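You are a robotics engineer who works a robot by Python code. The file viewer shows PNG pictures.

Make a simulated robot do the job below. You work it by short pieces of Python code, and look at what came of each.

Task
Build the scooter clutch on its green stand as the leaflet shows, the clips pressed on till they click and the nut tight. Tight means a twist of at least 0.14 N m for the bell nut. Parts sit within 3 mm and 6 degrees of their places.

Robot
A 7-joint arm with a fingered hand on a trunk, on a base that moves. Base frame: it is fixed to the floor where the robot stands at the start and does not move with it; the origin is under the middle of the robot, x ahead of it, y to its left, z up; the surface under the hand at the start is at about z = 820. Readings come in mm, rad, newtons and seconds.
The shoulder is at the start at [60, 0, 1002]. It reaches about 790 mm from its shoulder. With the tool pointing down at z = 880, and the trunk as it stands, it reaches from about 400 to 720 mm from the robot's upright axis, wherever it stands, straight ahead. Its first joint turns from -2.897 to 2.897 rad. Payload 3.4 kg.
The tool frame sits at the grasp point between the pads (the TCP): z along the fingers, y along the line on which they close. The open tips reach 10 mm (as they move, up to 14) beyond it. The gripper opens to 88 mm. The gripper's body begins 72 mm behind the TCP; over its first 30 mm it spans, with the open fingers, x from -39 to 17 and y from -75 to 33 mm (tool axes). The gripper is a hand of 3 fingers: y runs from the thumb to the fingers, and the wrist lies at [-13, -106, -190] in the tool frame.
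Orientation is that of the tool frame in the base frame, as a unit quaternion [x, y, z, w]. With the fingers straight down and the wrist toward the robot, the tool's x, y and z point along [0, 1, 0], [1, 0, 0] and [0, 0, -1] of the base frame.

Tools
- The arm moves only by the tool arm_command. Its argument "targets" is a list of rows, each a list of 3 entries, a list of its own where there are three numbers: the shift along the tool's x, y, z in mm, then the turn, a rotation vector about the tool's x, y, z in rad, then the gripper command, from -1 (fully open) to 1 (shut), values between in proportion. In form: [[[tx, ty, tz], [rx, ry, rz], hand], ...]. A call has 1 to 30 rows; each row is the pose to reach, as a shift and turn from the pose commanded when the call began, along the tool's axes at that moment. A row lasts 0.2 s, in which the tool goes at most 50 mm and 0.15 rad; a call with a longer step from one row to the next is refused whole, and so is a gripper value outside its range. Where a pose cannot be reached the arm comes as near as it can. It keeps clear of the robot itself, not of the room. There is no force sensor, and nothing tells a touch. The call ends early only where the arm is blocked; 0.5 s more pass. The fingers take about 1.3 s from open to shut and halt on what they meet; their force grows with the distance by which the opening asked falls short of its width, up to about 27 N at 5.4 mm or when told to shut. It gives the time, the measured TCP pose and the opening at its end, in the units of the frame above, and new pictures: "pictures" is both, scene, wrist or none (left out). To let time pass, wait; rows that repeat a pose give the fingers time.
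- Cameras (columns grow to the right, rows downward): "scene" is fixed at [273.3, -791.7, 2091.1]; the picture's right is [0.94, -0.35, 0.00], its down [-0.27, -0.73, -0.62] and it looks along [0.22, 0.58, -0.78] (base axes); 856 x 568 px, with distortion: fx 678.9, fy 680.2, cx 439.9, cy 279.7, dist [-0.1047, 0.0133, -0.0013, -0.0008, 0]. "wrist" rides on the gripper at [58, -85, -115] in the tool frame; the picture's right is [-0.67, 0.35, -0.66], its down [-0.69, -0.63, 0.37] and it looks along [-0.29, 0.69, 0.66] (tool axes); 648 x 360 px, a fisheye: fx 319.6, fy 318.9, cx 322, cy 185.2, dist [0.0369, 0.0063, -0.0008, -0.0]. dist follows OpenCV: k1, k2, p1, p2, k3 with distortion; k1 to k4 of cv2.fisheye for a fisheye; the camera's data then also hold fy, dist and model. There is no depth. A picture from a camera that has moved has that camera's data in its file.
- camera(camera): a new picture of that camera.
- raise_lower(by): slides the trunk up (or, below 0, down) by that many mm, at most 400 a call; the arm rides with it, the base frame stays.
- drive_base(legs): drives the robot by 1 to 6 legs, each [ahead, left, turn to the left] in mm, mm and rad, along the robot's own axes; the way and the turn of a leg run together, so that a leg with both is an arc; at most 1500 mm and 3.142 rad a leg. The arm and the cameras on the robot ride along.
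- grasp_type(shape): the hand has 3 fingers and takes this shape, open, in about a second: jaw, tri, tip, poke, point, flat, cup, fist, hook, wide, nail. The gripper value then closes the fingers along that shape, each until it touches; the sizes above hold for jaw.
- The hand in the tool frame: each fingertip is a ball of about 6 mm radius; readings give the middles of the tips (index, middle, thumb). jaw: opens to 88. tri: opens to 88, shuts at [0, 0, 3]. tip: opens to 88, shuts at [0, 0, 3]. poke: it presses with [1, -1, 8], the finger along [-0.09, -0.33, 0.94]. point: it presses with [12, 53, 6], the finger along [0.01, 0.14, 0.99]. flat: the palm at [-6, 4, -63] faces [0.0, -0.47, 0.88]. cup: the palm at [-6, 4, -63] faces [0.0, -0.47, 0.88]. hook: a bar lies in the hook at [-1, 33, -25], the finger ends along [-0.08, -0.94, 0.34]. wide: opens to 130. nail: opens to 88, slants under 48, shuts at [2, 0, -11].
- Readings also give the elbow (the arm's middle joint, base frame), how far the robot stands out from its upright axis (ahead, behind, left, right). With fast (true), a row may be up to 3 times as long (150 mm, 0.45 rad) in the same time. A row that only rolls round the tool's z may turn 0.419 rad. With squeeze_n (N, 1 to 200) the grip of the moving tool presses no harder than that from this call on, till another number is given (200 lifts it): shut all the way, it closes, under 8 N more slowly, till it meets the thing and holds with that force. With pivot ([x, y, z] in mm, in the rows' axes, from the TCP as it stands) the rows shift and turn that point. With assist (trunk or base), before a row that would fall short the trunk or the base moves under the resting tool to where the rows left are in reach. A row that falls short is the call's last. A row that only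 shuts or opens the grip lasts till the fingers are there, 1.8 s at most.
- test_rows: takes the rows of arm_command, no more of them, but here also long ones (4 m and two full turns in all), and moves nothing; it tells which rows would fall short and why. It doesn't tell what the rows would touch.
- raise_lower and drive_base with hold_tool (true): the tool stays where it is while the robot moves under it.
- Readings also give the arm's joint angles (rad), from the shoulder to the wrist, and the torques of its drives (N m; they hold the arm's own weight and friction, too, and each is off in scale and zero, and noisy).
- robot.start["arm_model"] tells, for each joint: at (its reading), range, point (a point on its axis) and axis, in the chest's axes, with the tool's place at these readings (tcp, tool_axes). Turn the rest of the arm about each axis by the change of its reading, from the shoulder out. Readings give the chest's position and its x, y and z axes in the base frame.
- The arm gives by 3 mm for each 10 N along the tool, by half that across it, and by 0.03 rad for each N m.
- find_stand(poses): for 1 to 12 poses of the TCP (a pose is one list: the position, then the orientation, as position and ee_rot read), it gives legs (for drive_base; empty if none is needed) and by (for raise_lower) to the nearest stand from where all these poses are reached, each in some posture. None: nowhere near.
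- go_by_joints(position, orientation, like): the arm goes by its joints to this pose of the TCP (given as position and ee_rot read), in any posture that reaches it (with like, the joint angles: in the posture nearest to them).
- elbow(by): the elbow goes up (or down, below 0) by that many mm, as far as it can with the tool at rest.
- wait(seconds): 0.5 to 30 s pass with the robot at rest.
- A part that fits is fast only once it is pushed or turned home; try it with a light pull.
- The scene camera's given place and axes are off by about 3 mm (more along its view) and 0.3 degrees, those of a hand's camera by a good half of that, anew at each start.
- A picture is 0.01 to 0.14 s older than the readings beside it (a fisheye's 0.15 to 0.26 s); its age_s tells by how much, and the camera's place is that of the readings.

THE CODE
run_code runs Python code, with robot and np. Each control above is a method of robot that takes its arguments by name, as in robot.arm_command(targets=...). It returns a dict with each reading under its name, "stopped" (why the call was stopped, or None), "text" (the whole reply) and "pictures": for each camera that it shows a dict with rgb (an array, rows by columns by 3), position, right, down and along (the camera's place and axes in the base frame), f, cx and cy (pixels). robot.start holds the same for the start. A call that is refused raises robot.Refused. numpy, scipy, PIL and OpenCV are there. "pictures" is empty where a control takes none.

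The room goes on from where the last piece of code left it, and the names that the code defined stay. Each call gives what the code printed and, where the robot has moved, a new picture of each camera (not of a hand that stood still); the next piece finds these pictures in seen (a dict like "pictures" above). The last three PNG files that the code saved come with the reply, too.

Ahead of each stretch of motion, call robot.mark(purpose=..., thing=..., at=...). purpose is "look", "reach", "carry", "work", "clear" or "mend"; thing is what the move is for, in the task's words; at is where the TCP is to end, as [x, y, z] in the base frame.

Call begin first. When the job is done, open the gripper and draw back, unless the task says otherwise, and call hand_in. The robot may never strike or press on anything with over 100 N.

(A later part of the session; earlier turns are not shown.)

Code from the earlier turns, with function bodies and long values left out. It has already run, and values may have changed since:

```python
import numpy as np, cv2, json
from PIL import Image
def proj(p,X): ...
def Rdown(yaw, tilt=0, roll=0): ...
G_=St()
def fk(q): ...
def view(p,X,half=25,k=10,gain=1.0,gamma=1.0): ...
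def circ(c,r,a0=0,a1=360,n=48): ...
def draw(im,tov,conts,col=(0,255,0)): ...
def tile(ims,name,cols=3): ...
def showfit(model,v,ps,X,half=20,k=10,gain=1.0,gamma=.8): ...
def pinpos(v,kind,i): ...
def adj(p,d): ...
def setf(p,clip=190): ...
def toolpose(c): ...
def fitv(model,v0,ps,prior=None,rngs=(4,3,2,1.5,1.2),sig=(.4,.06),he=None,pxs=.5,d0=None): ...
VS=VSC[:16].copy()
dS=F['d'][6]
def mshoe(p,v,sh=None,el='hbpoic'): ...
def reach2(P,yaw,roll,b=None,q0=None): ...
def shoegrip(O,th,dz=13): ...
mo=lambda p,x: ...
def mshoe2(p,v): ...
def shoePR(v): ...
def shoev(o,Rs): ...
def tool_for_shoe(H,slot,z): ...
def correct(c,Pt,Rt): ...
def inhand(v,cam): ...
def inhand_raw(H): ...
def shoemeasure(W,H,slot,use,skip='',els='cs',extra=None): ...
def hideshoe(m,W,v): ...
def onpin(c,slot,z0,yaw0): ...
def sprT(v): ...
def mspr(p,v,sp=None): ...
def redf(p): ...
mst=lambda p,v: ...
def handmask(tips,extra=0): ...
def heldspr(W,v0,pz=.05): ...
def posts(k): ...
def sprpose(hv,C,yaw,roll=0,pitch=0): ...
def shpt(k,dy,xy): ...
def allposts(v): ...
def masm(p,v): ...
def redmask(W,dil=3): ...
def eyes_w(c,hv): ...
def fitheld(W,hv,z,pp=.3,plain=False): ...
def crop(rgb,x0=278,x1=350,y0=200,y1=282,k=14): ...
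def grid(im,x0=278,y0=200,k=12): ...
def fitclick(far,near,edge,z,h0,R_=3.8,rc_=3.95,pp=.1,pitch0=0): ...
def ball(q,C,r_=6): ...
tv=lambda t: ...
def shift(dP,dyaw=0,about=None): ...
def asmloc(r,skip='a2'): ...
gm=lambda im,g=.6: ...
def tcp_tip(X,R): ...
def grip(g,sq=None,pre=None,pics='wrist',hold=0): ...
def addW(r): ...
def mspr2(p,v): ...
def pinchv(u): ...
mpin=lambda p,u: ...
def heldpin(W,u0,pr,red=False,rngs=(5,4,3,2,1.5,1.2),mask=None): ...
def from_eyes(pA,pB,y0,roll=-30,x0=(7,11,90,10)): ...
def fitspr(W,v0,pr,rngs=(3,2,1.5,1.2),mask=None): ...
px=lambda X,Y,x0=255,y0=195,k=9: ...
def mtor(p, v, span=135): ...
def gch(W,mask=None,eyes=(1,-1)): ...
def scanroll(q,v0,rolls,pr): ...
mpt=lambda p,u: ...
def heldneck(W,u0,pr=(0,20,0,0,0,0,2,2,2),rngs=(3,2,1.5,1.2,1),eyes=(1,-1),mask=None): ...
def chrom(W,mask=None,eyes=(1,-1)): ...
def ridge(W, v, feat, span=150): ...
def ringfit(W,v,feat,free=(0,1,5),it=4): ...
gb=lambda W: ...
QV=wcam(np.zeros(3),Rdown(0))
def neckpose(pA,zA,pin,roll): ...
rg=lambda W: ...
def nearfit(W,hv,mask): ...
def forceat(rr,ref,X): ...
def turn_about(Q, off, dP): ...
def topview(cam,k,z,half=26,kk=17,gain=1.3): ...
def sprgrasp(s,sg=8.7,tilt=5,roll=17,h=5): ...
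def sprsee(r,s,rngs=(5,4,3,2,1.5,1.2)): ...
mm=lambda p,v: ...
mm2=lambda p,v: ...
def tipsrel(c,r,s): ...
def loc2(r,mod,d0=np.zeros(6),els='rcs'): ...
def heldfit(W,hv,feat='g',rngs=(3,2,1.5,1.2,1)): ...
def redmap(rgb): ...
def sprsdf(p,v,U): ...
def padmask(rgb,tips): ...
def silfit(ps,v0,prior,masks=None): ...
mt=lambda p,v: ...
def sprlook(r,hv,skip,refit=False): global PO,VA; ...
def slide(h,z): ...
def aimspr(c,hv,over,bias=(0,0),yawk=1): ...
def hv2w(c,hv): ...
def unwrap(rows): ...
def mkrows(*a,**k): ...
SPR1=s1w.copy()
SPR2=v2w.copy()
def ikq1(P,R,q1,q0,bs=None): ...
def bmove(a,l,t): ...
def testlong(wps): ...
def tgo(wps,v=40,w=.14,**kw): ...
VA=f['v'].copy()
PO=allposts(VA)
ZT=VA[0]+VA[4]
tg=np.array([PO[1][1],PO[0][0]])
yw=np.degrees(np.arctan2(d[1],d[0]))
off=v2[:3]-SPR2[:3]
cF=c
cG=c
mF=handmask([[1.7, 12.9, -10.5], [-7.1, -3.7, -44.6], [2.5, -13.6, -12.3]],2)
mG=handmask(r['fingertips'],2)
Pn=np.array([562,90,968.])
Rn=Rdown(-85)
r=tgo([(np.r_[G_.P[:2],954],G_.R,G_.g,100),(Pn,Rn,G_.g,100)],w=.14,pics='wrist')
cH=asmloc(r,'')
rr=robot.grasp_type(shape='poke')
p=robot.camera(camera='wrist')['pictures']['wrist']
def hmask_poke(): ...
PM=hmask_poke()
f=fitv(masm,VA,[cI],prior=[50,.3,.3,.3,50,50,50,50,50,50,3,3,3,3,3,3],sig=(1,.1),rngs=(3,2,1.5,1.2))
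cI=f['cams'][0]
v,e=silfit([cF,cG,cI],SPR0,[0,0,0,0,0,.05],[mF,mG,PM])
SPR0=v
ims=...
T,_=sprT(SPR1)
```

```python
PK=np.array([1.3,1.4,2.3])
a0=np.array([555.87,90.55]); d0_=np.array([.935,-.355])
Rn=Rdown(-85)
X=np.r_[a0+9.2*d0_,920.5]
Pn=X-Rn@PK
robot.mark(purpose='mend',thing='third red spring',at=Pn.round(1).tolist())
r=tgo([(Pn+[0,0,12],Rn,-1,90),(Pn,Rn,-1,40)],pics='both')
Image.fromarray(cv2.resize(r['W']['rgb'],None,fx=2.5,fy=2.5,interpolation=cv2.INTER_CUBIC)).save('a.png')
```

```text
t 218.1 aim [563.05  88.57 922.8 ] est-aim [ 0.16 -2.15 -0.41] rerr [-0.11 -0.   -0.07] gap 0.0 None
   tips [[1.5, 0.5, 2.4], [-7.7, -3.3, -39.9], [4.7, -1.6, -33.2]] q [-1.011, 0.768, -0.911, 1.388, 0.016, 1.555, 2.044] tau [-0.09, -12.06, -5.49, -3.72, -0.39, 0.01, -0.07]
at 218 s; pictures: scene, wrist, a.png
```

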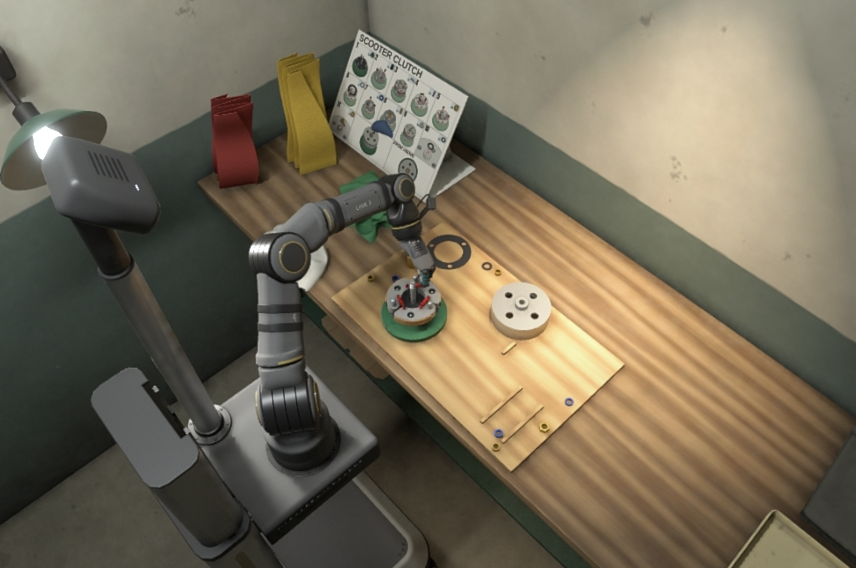

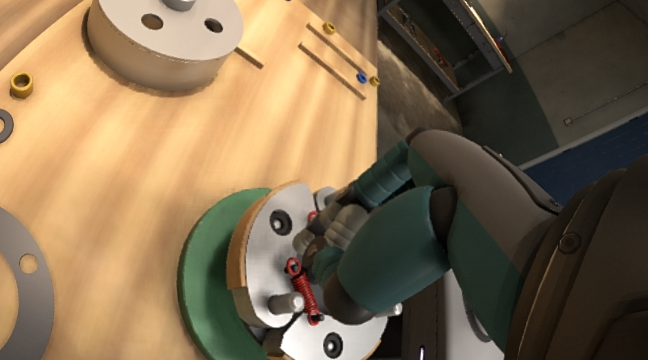

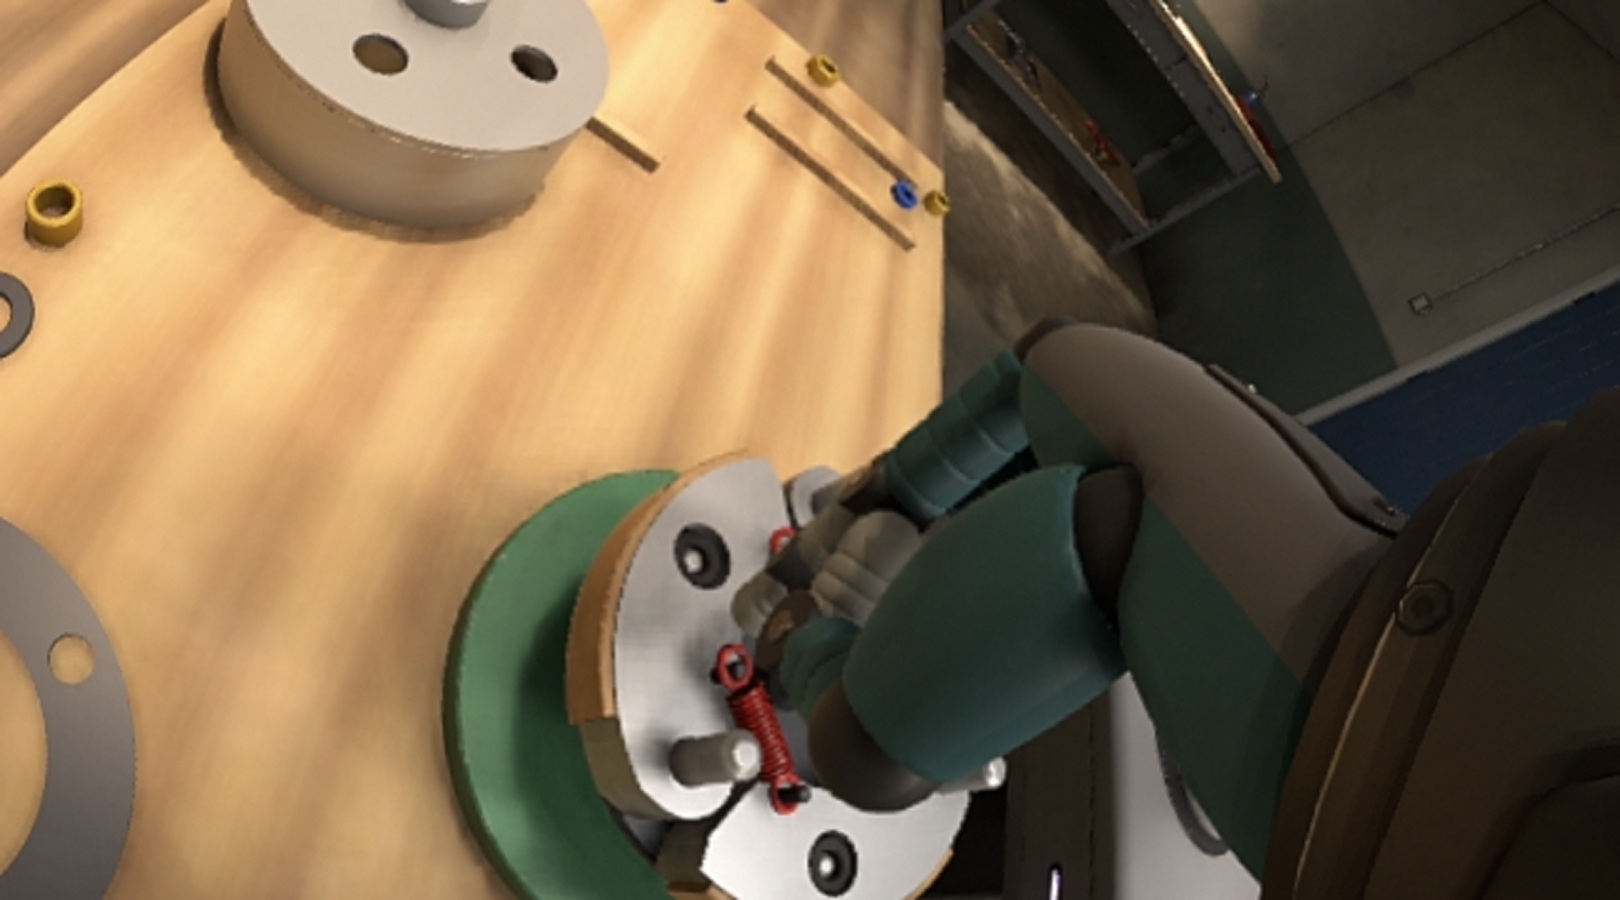

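```python
PM=np.zeros((360,648),np.uint8)
cv2.fillPoly(PM,[(np.array([[725,610],[770,555],[850,465],[1020,330],[1620,320],[1620,900],[1260,900],[1130,690],[940,790],[900,815],[840,805],[805,750],[750,660],[735,640]])/2.5).round().astype(np.int32)],1)
def pkloc(r,skip=''):
    W=r['W']; W['hmask']=PM; W['mask']=PM|redmask(W,5); W['skip']=skip
    f=fitv(masm,VA,[W],prior=[50]*16,sig=(2.5,.3),rngs=(4,3,2,1.5,1.2)); c=f['cams'][0]; Pe,Re=toolpose(c); tip=Pe+Re@np.array(r['fingertips'][0]); print('loc',f['d'][0],f['med'],Pe,'tip',tip); return c,tip
c,tip=pkloc(r,'b2a1a2b0s')
v,e=silfit([c],SPR0,[0,0,1,0,.3,.05],[PM]); print(v,e,SPR0)
def ball(c,X,rad=6):
    a=np.array(X)-c['position']; a/=np.linalg.norm(a); u=np.cross(a,[0,0,1.]); u/=np.linalg.norm(u); w=np.cross(a,u); t=np.linspace(0,2*np.pi,40)
    return np.array(X)+rad*(np.cos(t)[:,None]*u+np.sin(t)[:,None]*w)
im,tov,_=view(c,(548,92,908),35,14,1.3,.6); draw(im,tov,mt(c,SPR0)+[ball(c,tip)]+masm(c,VA)); tile([im],'b.png')
print('tip along/in',(tip[:2]-a0)@d0_,(tip[:2]-a0)@[d0_[1],-d0_[0]])
```

```text
loc [ 1.    0.42  1.68 -0.06 -0.07  0.03] [0.31] [564.39  86.7  924.1 ] tip [565.93  86.32 921.7 ]
[542.57  95.7  904.85 -19.37 -11.39   1.86   1.38   4.09] 0.2802984400576419 [542.5   95.63 904.64 -19.19 -12.01   3.04   1.29   4.33]
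tip along/in 10.905539439283073 0.3799463637114821
at 218 s; pictures: b.png
```

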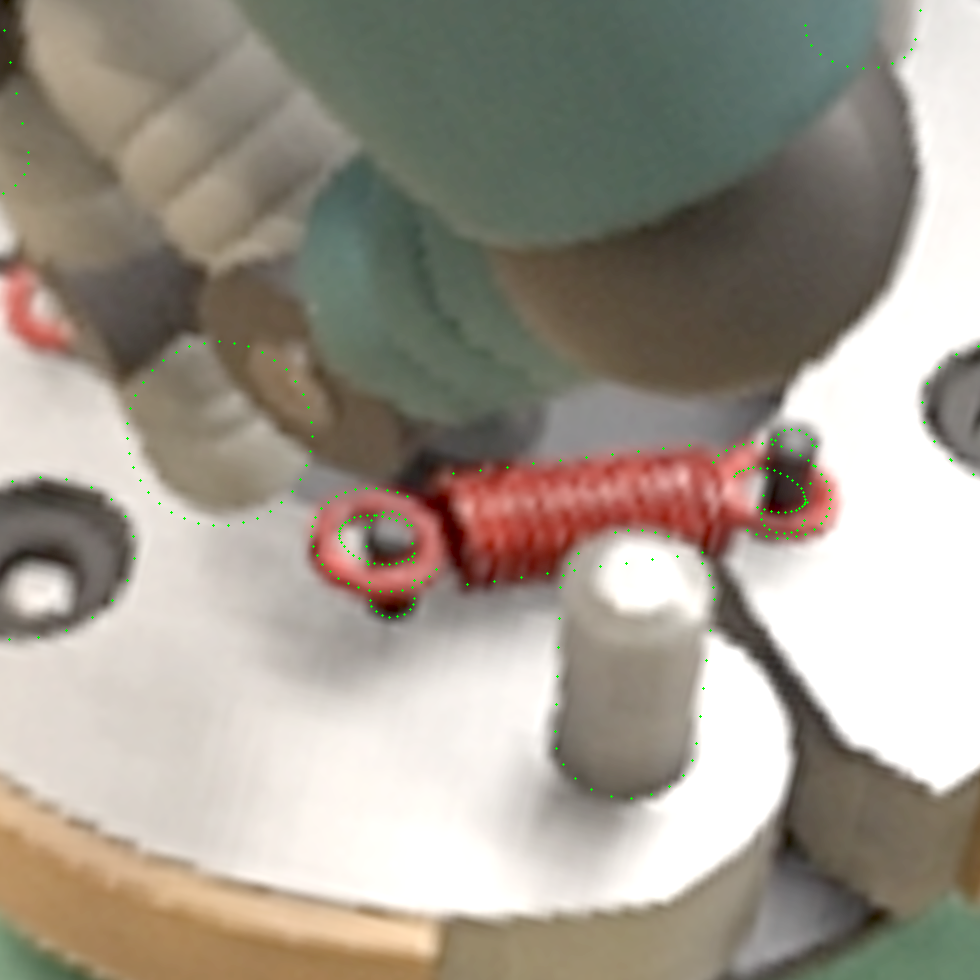

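```python
def pkgo(tip,tips,v=12,pics='wrist'):
    return tgo([(G_.P+np.array(t)-tip,G_.R,-1,v) for t in tips],v=v,pics=pics)
robot.mark(purpose='mend',thing='third red spring',at=(G_.P+np.r_[a0+8.2*d0_,912]-tip).round(1).tolist())
r=pkgo(tip,[np.r_[a0+8.8*d0_,915],np.r_[a0+8.2*d0_,912]],v=15)
c,tip=pkloc(r,'b2a1a2b0sa0')
def ballmask(c,tip,M):
    m=M.copy(); cv2.fillPoly(m,[proj(c,ball(c,tip,6.3)).round().astype(np.int32)],1); return m
v,e=silfit([c],SPR0,[0,0,1,1,0,.05],[ballmask(c,tip,PM)]); print(v,e,SPR0)
im,tov,_=view(c,(548,92,908),30,16,1.3,.6); im0=im.copy(); draw(im,tov,mt(c,SPR0)+[ball(c,tip)]); tile([im0,im],'b.png')
print('tip along/in',(tip[:2]-a0)@d0_,(tip[:2]-a0)@[d0_[1],-d0_[0]])
```

```text
t 218.8 aim [560.73  89.02 912.93] est-aim [ 0.89 -1.15  0.2 ] rerr [-0.07 -0.   -0.04] gap 0.0 None
   tips [[1.5, 0.5, 2.4], [-7.7, -3.3, -39.9], [4.7, -1.6, -33.2]] q [-1.016, 0.778, -0.904, 1.403, 0.023, 1.536, 2.056] tau [-0.68, -11.55, -4.76, -3.43, -0.21, 0.03, 0.01]
loc [ 0.61 -0.33  1.29 -0.04 -0.16 -0.05] [0.26] [562.47  87.49 914.36] tip [564.02  87.12 911.96]
[542.35  95.67 904.52 -18.83  -8.2   -4.59   1.2    3.18] 0.3811307092259153 [542.5   95.63 904.64 -19.19 -12.01   3.04   1.29   4.33]
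tip along/in 8.835790734977321 0.3181193466747846
at 219 s; pictures: scene, wrist, b.png
```

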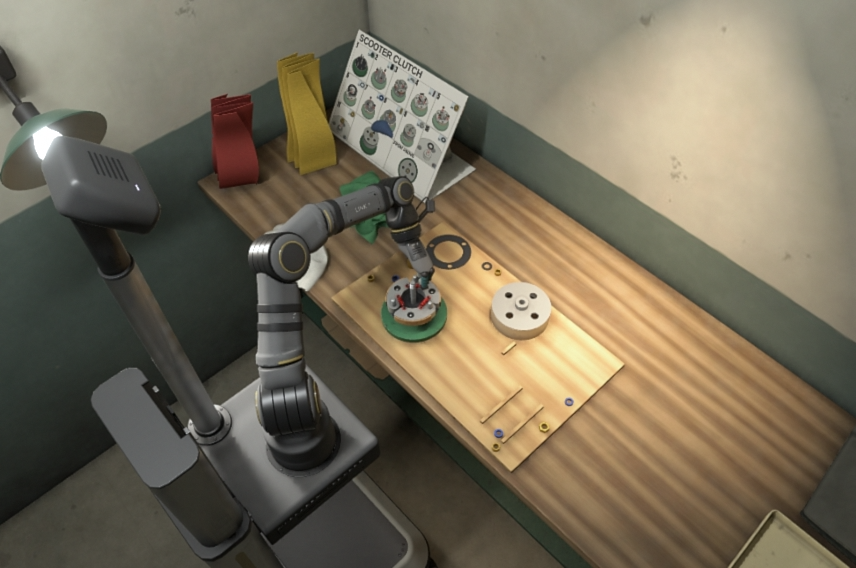

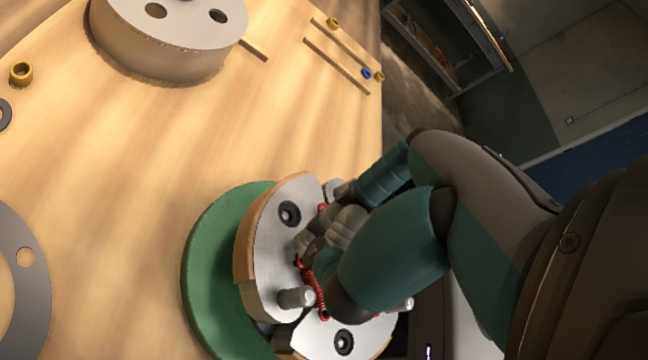

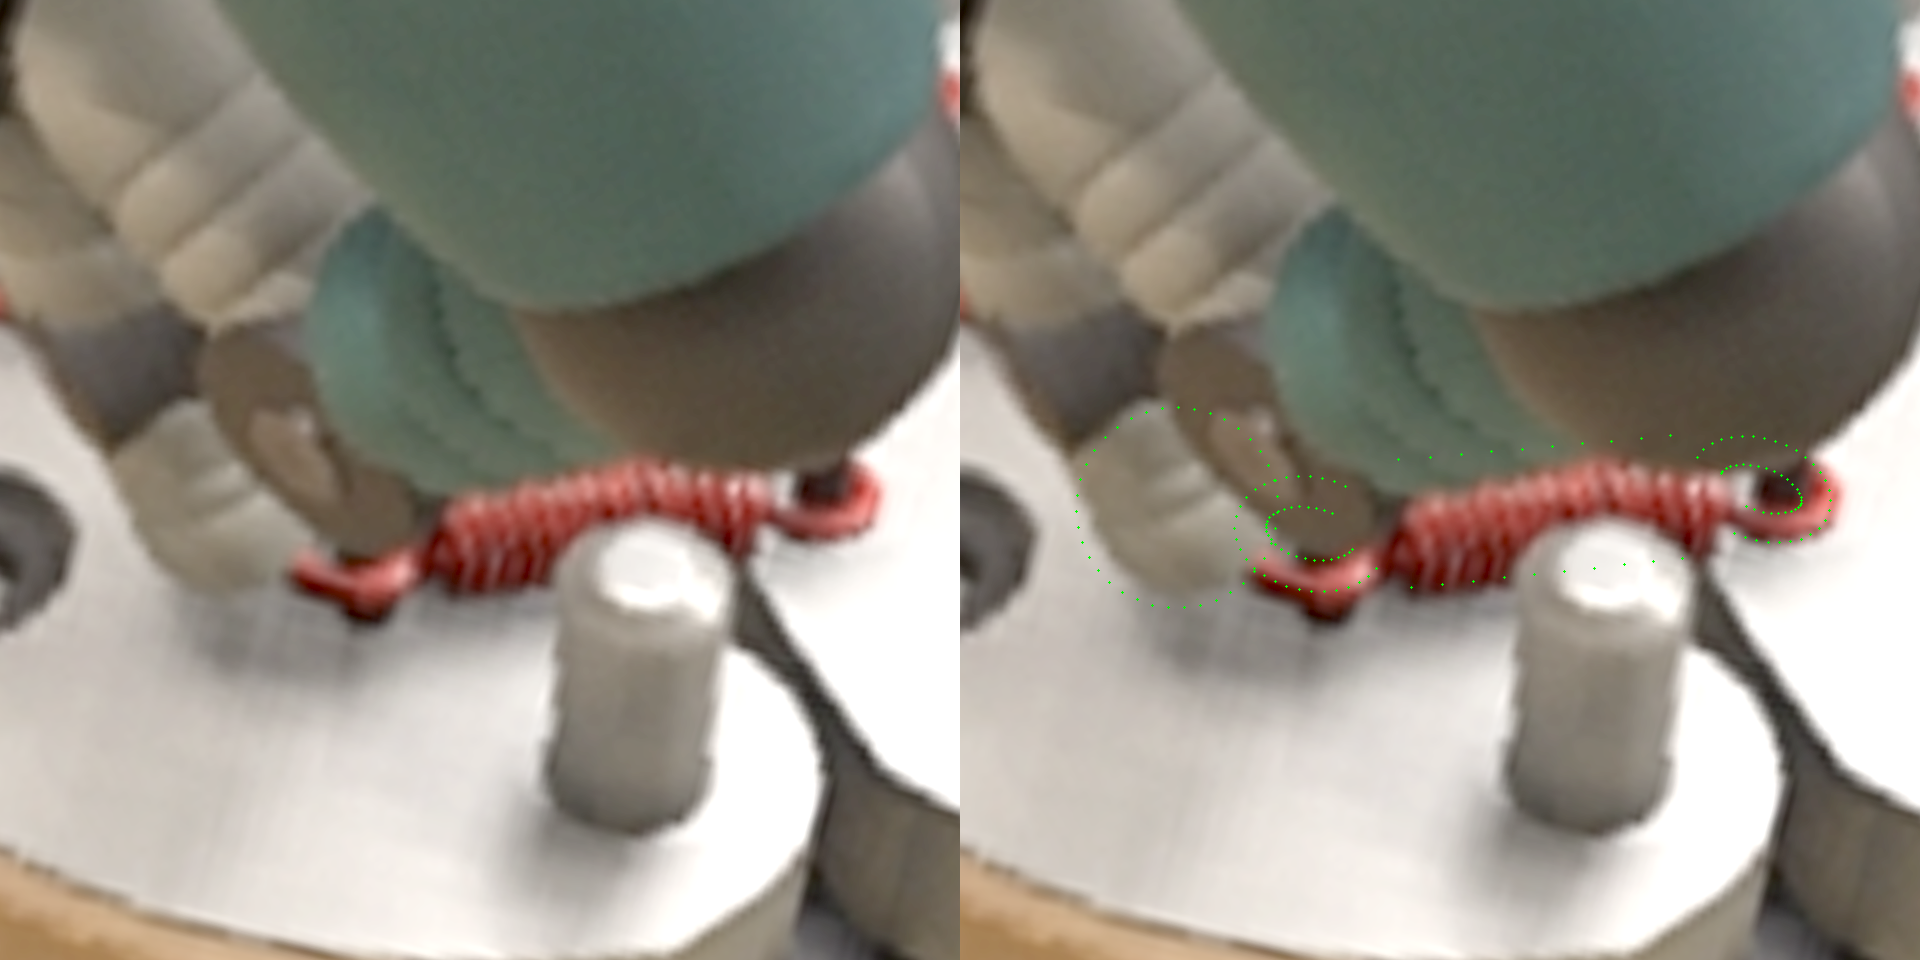

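```python
PM2=PM.copy(); _,_,topx=view(c,(548,92,908),30,16)
cv2.fillPoly(PM2,[np.array([topx(*q_) for q_ in [(110,450),(190,585),(250,595),(300,545),(345,555),(400,548),(440,495),(560,475),(630,455),(760,470),(850,455),(960,350),(960,0),(0,0),(0,320)]]).round().astype(np.int32)],1)
def pinmask(c,k,M):
    m=M.copy(); X=np.vstack([circ((*pinpos(VS,'p',k),z),5.1,0,360,24) for z in(900,917.5)]); cv2.fillConvexPoly(m,cv2.convexHull(proj(c,X).round().astype(np.int32)),1); return m
v,e=silfit([c],SPR0,[0,0,1,1,0,.05],[pinmask(c,0,PM2)]); print(v,e,SPR0)
robot.mark(purpose='mend',thing='third red spring',at=(G_.P+np.r_[a0+7.2*d0_,909.9]-tip).round(1).tolist())
r=pkgo(tip,[np.r_[a0+7.2*d0_,909.9]],v=8)
c,tip=pkloc(r,'b2a1a2b0sa0b1')
v,e=silfit([c],v,[0,0,1,1,0,.05],[pinmask(c,0,PM2)]); print(v,e,SPR0)
im,tov,_=view(c,(548,92,908),30,16,1.3,.6); im0=im.copy(); lev=np.r_[tg.mean(0),904.3,yw,0,0]; draw(im,tov,mt(c,lev)+[ball(c,tip)]); tile([im0,im],'b.png')
print('tip along/in',(tip[:2]-a0)@d0_,(tip[:2]-a0)@[d0_[1],-d0_[0]])
```

```text
[542.37  95.75 904.48 -18.93  -8.87  -0.16   1.25   4.14] 0.1998554886089219 [542.5   95.63 904.64 -19.19 -12.01   3.04   1.29   4.33]
t 219.4 aim [559.67  89.44 910.95] est-aim [ 0.2   0.63 -0.12] rerr [-0.04 -0.   -0.03] gap 0.0 None
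   tips [[1.5, 0.5, 2.4], [-7.7, -3.3, -39.9], [4.7, -1.6, -33.2]] q [-1.018, 0.784, -0.901, 1.401, 0.026, 1.534, 2.059] tau [-0.8, -11.74, -4.46, -3.78, -0.07, 0.15, -0.07]
loc [ 1.12 -0.52 -0.35 -0.1  -0.21 -0.01] [0.27] [561.4   89.36 910.46] tip [562.95  88.98 908.07]
[543.38  93.79 904.43 -18.93  10.49   0.79   1.13   4.24] 0.19319603341621772 [542.5   95.63 904.64 -19.19 -12.01   3.04   1.29   4.33]
tip along/in 7.174372908544827 -1.0418921995484
at 219 s; pictures: scene, wrist, b.png
```

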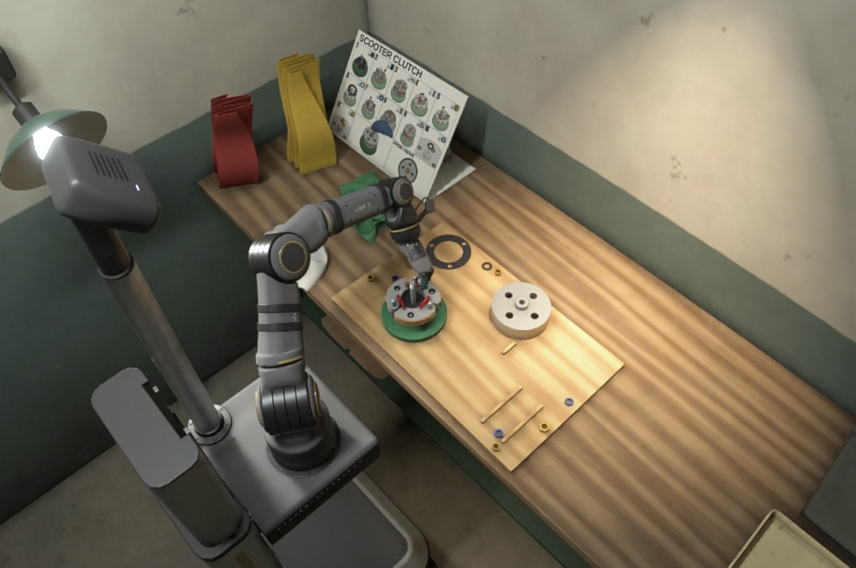

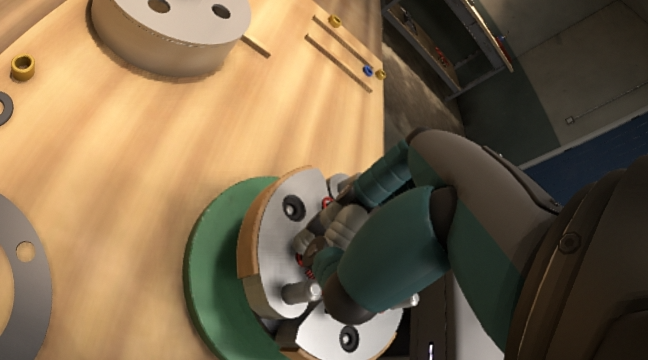

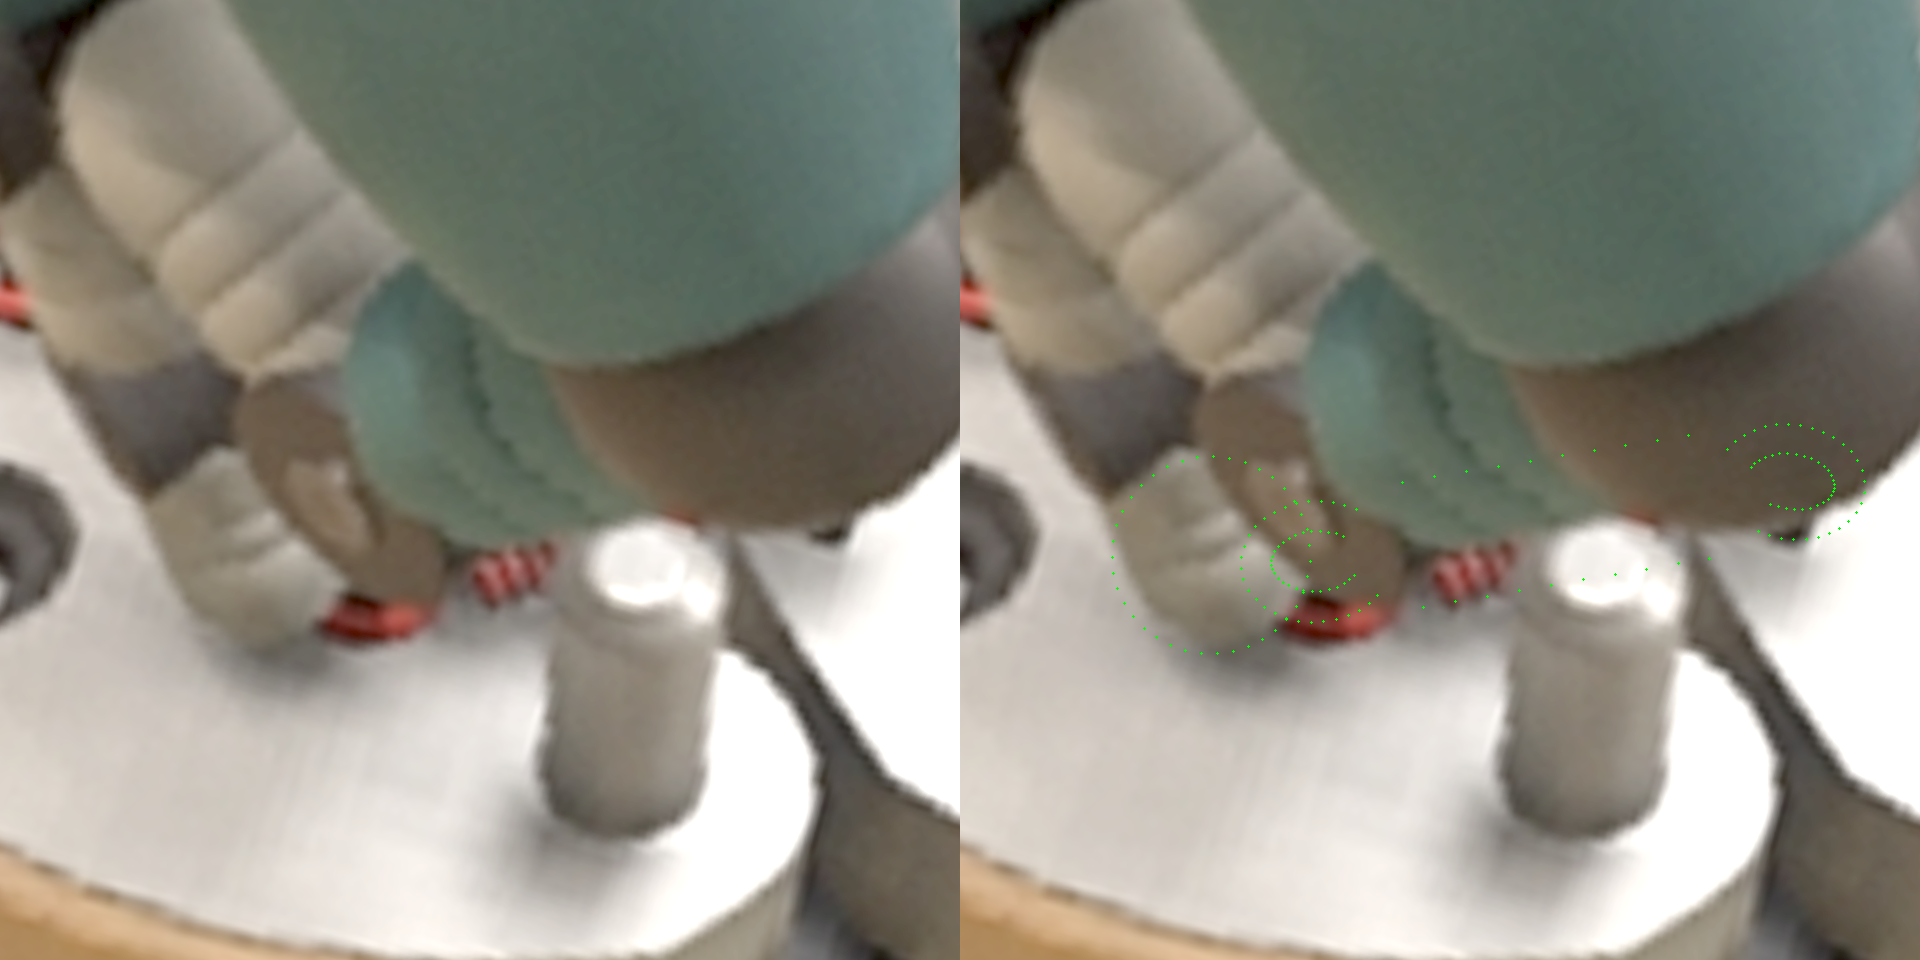

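```python
S=adj(adj(robot.camera(camera='scene')['pictures']['scene'],dS),np.r_[-off,0,0,0])
im,tov,_=view(S,(*tg.mean(0),ZT),30,15,1.2,.8); im0=im.copy(); draw(im,tov,[circ((*p,ZT),1.7,0,360,16) for p in tg]+mt(S,lev)); tile([im0,im],'b.png')
```

```text
at 219 s; pictures: b.png
```

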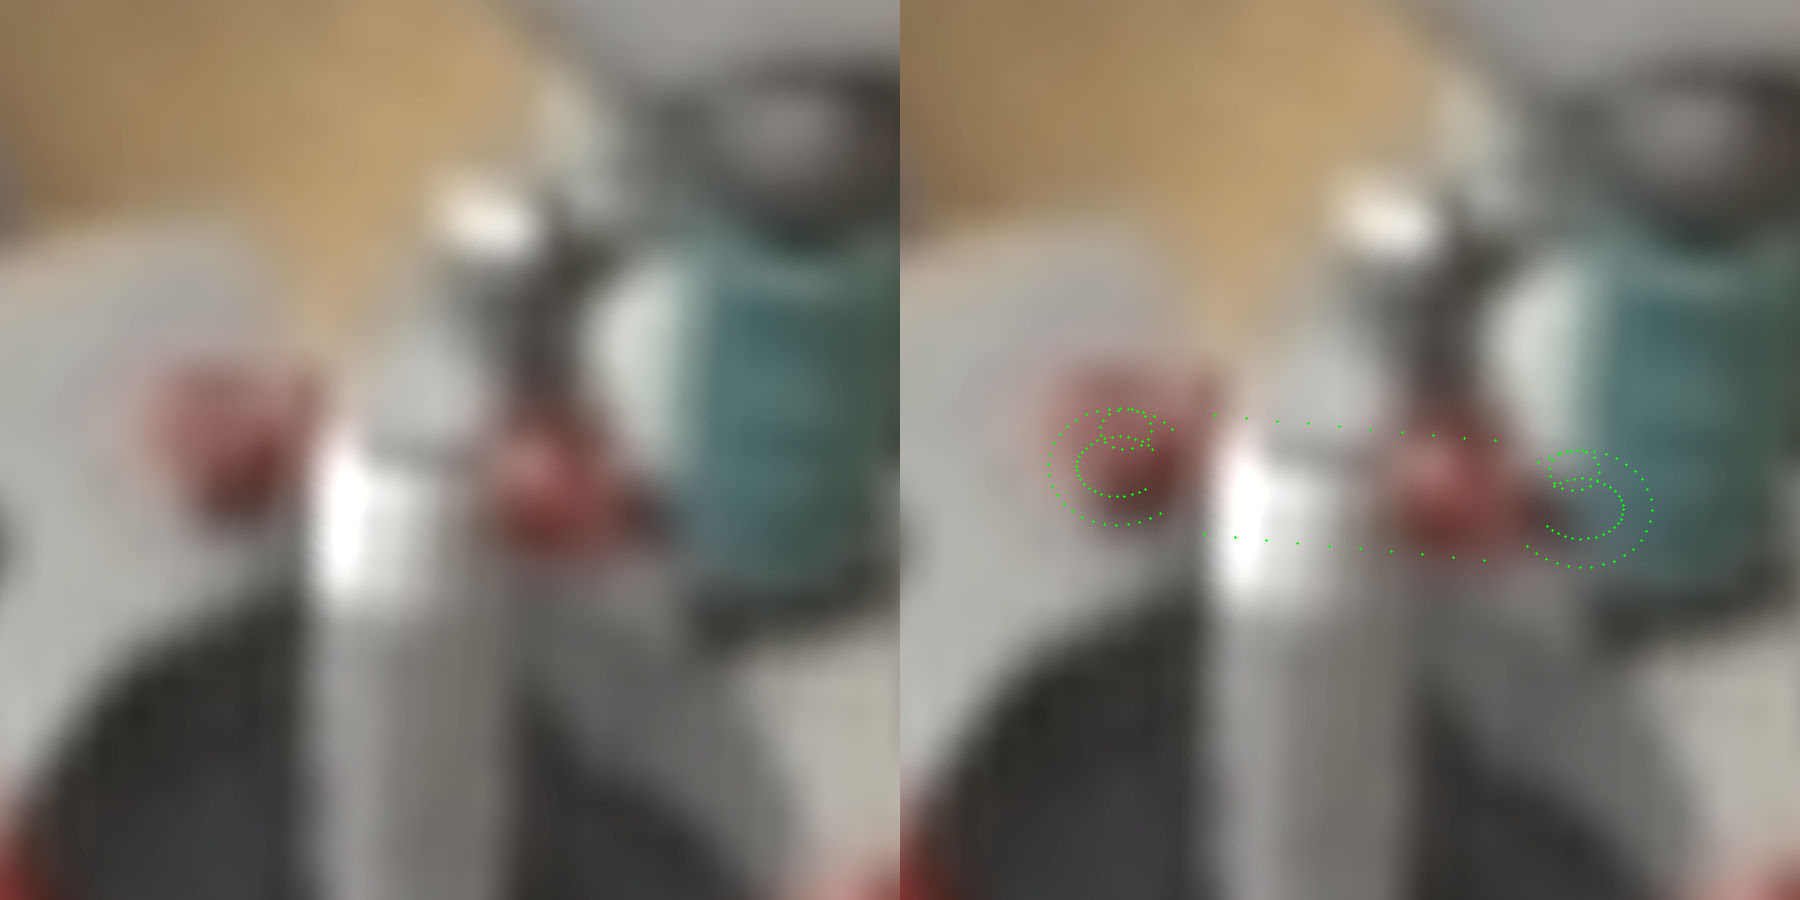

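```python
robot.mark(purpose='clear',thing='third red spring',at=(G_.P+[0,0,14]).round(1).tolist())
r=pkgo(tip,[tip+np.r_[-.3*d0_,2.5],tip+np.r_[0*d0_,5]],v=7) 
c,tip=pkloc(r,'b2a1a2b0sa0b1')
v,e=silfit([c],lev,[0,0,1,1,0,.05],[pinmask(c,0,PM2)]); print(v,e,SPR0)
im,tov,_=view(c,(548,92,908),30,16,1.3,.6); im0=im.copy(); draw(im,tov,mt(c,lev)+[ball(c,tip)]); tile([im0,im],'b.png')
```

```text
t 220.2 aim [559.75  89.69 915.91] est-aim [0.17 0.28 1.63] rerr [-0.02 -0.   -0.02] gap 0.0 None
   tips [[1.7, 0.0, 2.5], [-7.7, -3.3, -39.9], [4.7, -1.6, -33.2]] q [-1.018, 0.775, -0.904, 1.395, 0.023, 1.546, 2.058] tau [-0.05, -11.32, -5.09, -4.01, -0.35, 0.12, -0.06]
loc [ 0.06 -0.25 -2.03 -0.01 -0.29 -0.06] [0.35] [560.47  89.76 915.27] tip [562.17  89.9  912.77]
[540.57  97.   904.08 -20.96   0.5   -2.52   1.17   4.05] 0.21238745868050837 [542.5   95.63 904.64 -19.19 -12.01   3.04   1.29   4.33]
at 220 s; pictures: scene, wrist, b.png
```

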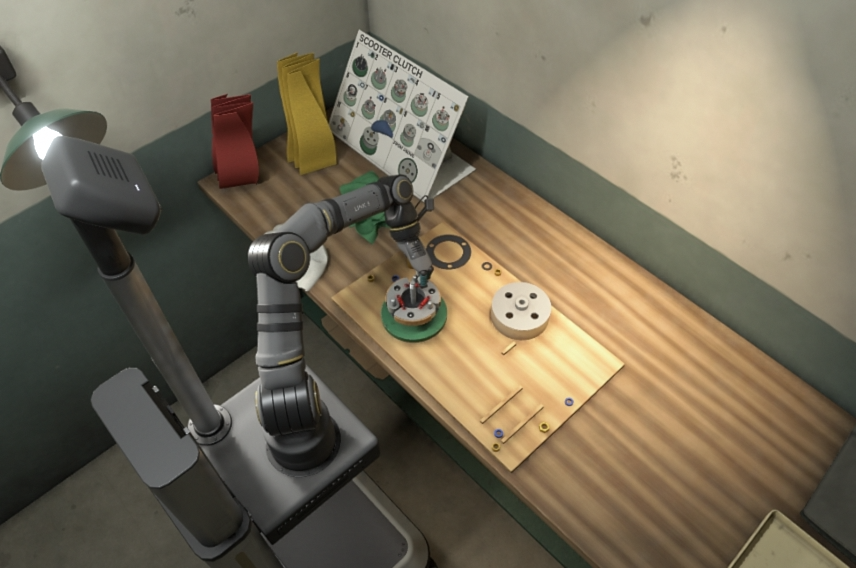

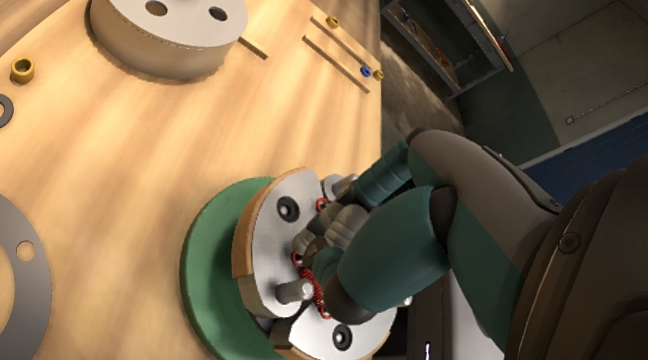

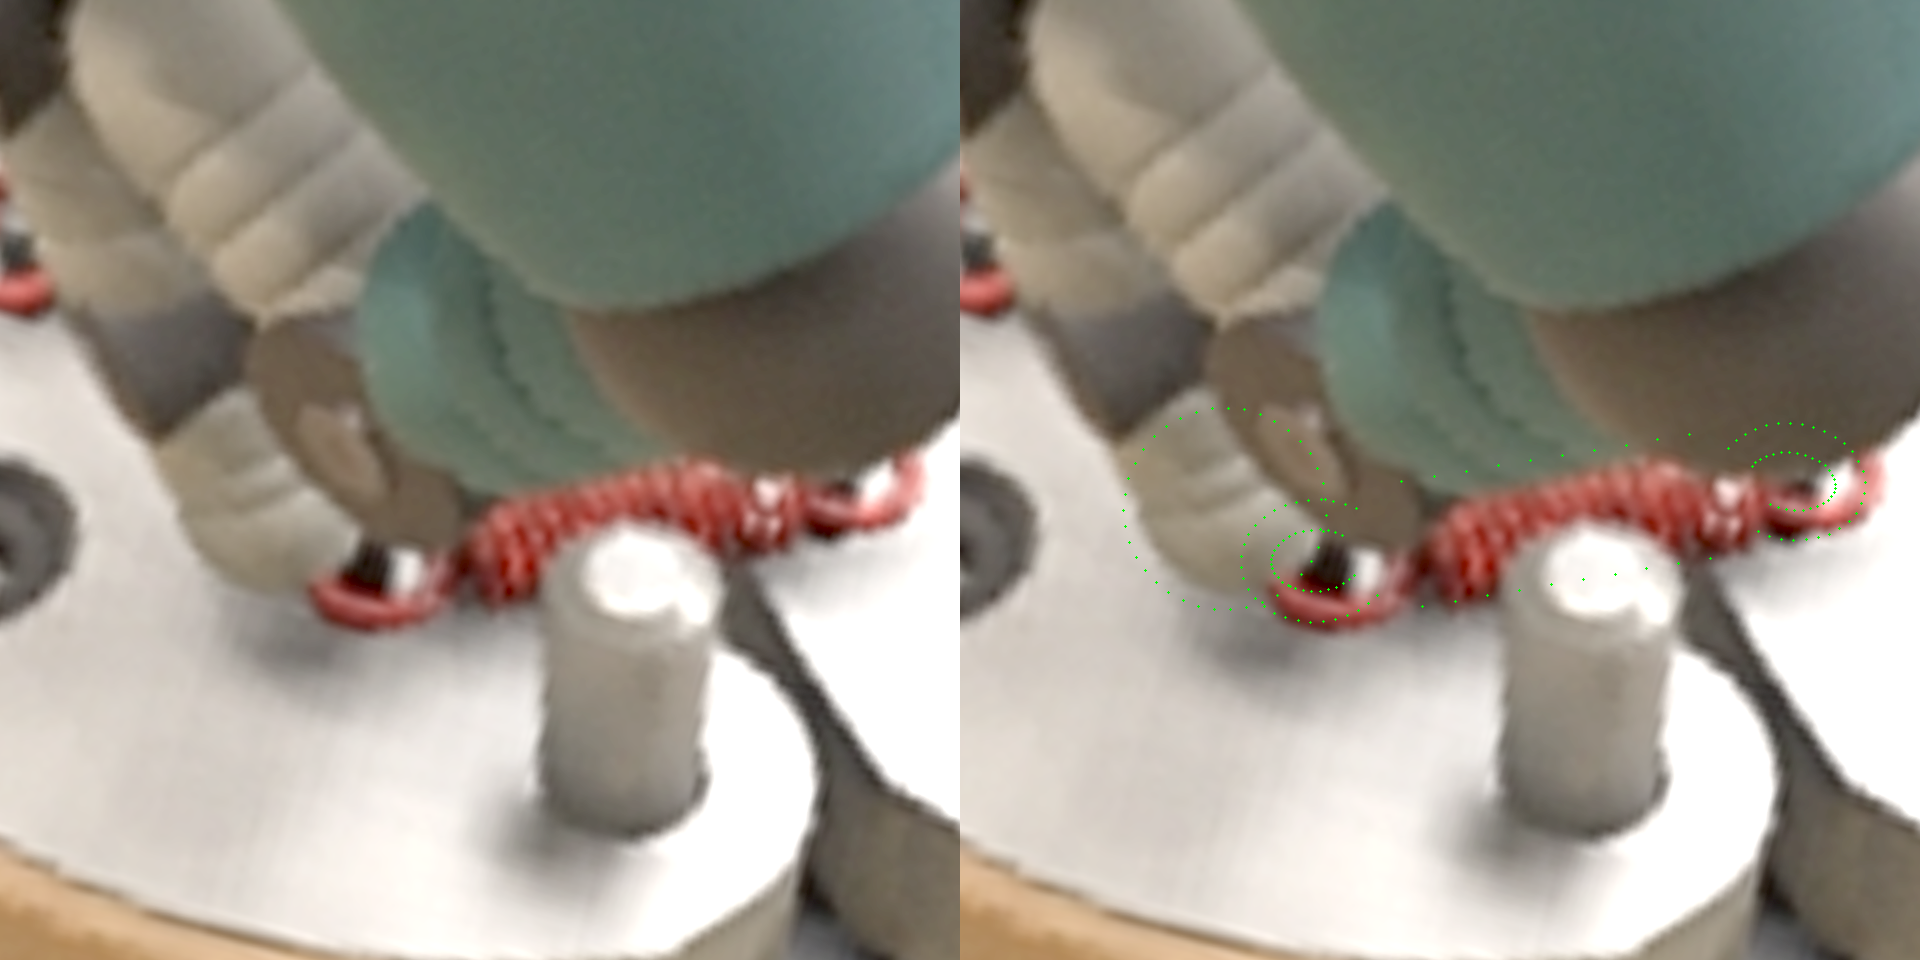

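```python
PK=np.array([1.5,.5,2.4]); SPR0=v.copy(); cJ=c
b2=np.array([501.85,47.4]); u2=np.array([.2,.98])
Rn=Rdown(-85); X=np.r_[b2-10.5*u2,914]; Pn=X-Rn@PK+(G_.P+G_.R@PK-tip)
robot.mark(purpose='mend',thing='clutch shoe',at=Pn.round(1).tolist())
r=tgo([(np.r_[G_.P[:2]+[1,0],925],Rn,-1,50),(np.r_[G_.P[:2],962],Rn,-1,120),(np.array([532,65,972.]),Rn,-1,120),(np.r_[Pn[:2],962],Rn,-1,120),(Pn+[0,0,10],Rn,-1,100),(Pn,Rn,-1,40)],v=120,pics='both')
c,tip=pkloc(r,'b2')
im,tov,_=view(c,(520,60,905),60,8,1.3,.6); im0=im.copy(); draw(im,tov,masm(c,VA)+[ball(c,tip)]+mt(c,SPR0)+mt(c,SPR1)); tile([im0,im],'b.png')
```

```text
Traceback (most recent call last):
  File "code186", line 6, in <module>
    r=tgo([(np.r_[G_.P[:2]+[1,0],925],Rn,-1,50),(np.r_[G_.P[:2],962],Rn,-1,120),(np.array([532,65,972.]),Rn,-1,120),(np.r_[Pn[:2],962],Rn,-1,120),(Pn+[0,0,10],Rn,-1,100),(Pn,Rn,-1,40)],v=120,pics='both')
  File "code163", line 4, in tgo
    return go(wps,v=v,w=w,**kw)
  File "code57", line 12, in go
    r=move(wps,quiet=True,ease=ease,**kw)
  File "code5", line 34, in move
    r=robot.arm_command(targets=rows,**kw)
Refused: row 2 steps farther than a row can; nothing moved
at 220 s; pictures: scene, wrist
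```

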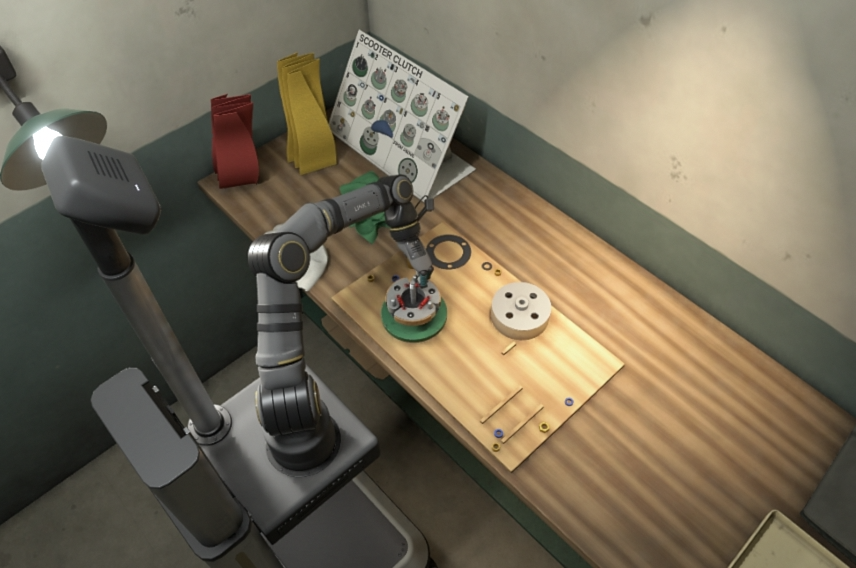

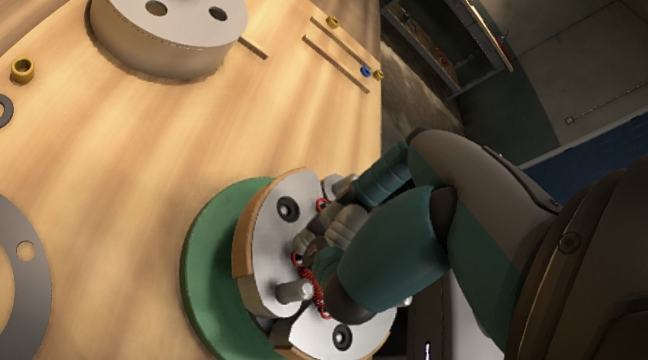

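```python
robot.mark(purpose='mend',thing='clutch shoe',at=Pn.round(1).tolist())
r=tgo([(np.r_[G_.P[:2]+[1,0],925],Rn,-1,14),(np.r_[G_.P[:2],962],Rn,-1,28),(np.array([548,80,975.]),Rn,-1,28),(np.array([514,52,975.]),Rn,-1,28),(np.r_[Pn[:2],960],Rn,-1,28),(Pn+[0,0,10],Rn,-1,25),(Pn,Rn,-1,10)],v=28,pics='both')
c,tip=pkloc(r,'b2')
im,tov,_=view(c,(520,60,905),60,8,1.3,.6); im0=im.copy(); draw(im,tov,masm(c,VA)+[ball(c,tip)]+mt(c,SPR0)+mt(c,SPR1)); tile([im0,im],'b.png')
```

```text
t 222.8 aim [497.39  37.01 917.79] est-aim [ 0.82 -0.19  0.2 ] rerr [-0.11 -0.   -0.07] gap 0.0 None
   tips [[1.7, 0.0, 2.5], [-7.7, -3.3, -39.9], [4.7, -3.0, -33.6]] q [-1.312, 0.492, -1.037, 1.829, -0.117, 1.421, 2.175] tau [-0.6, -8.21, -4.25, -3.66, -0.39, 0.04, 0.04]
loc [ 0.55  1.23  0.23  0.01 -0.12 -0.23] [0.4] [498.65  38.27 918.09] tip [500.35  38.4  915.6 ]
at 223 s; pictures: scene, wrist, b.png
```

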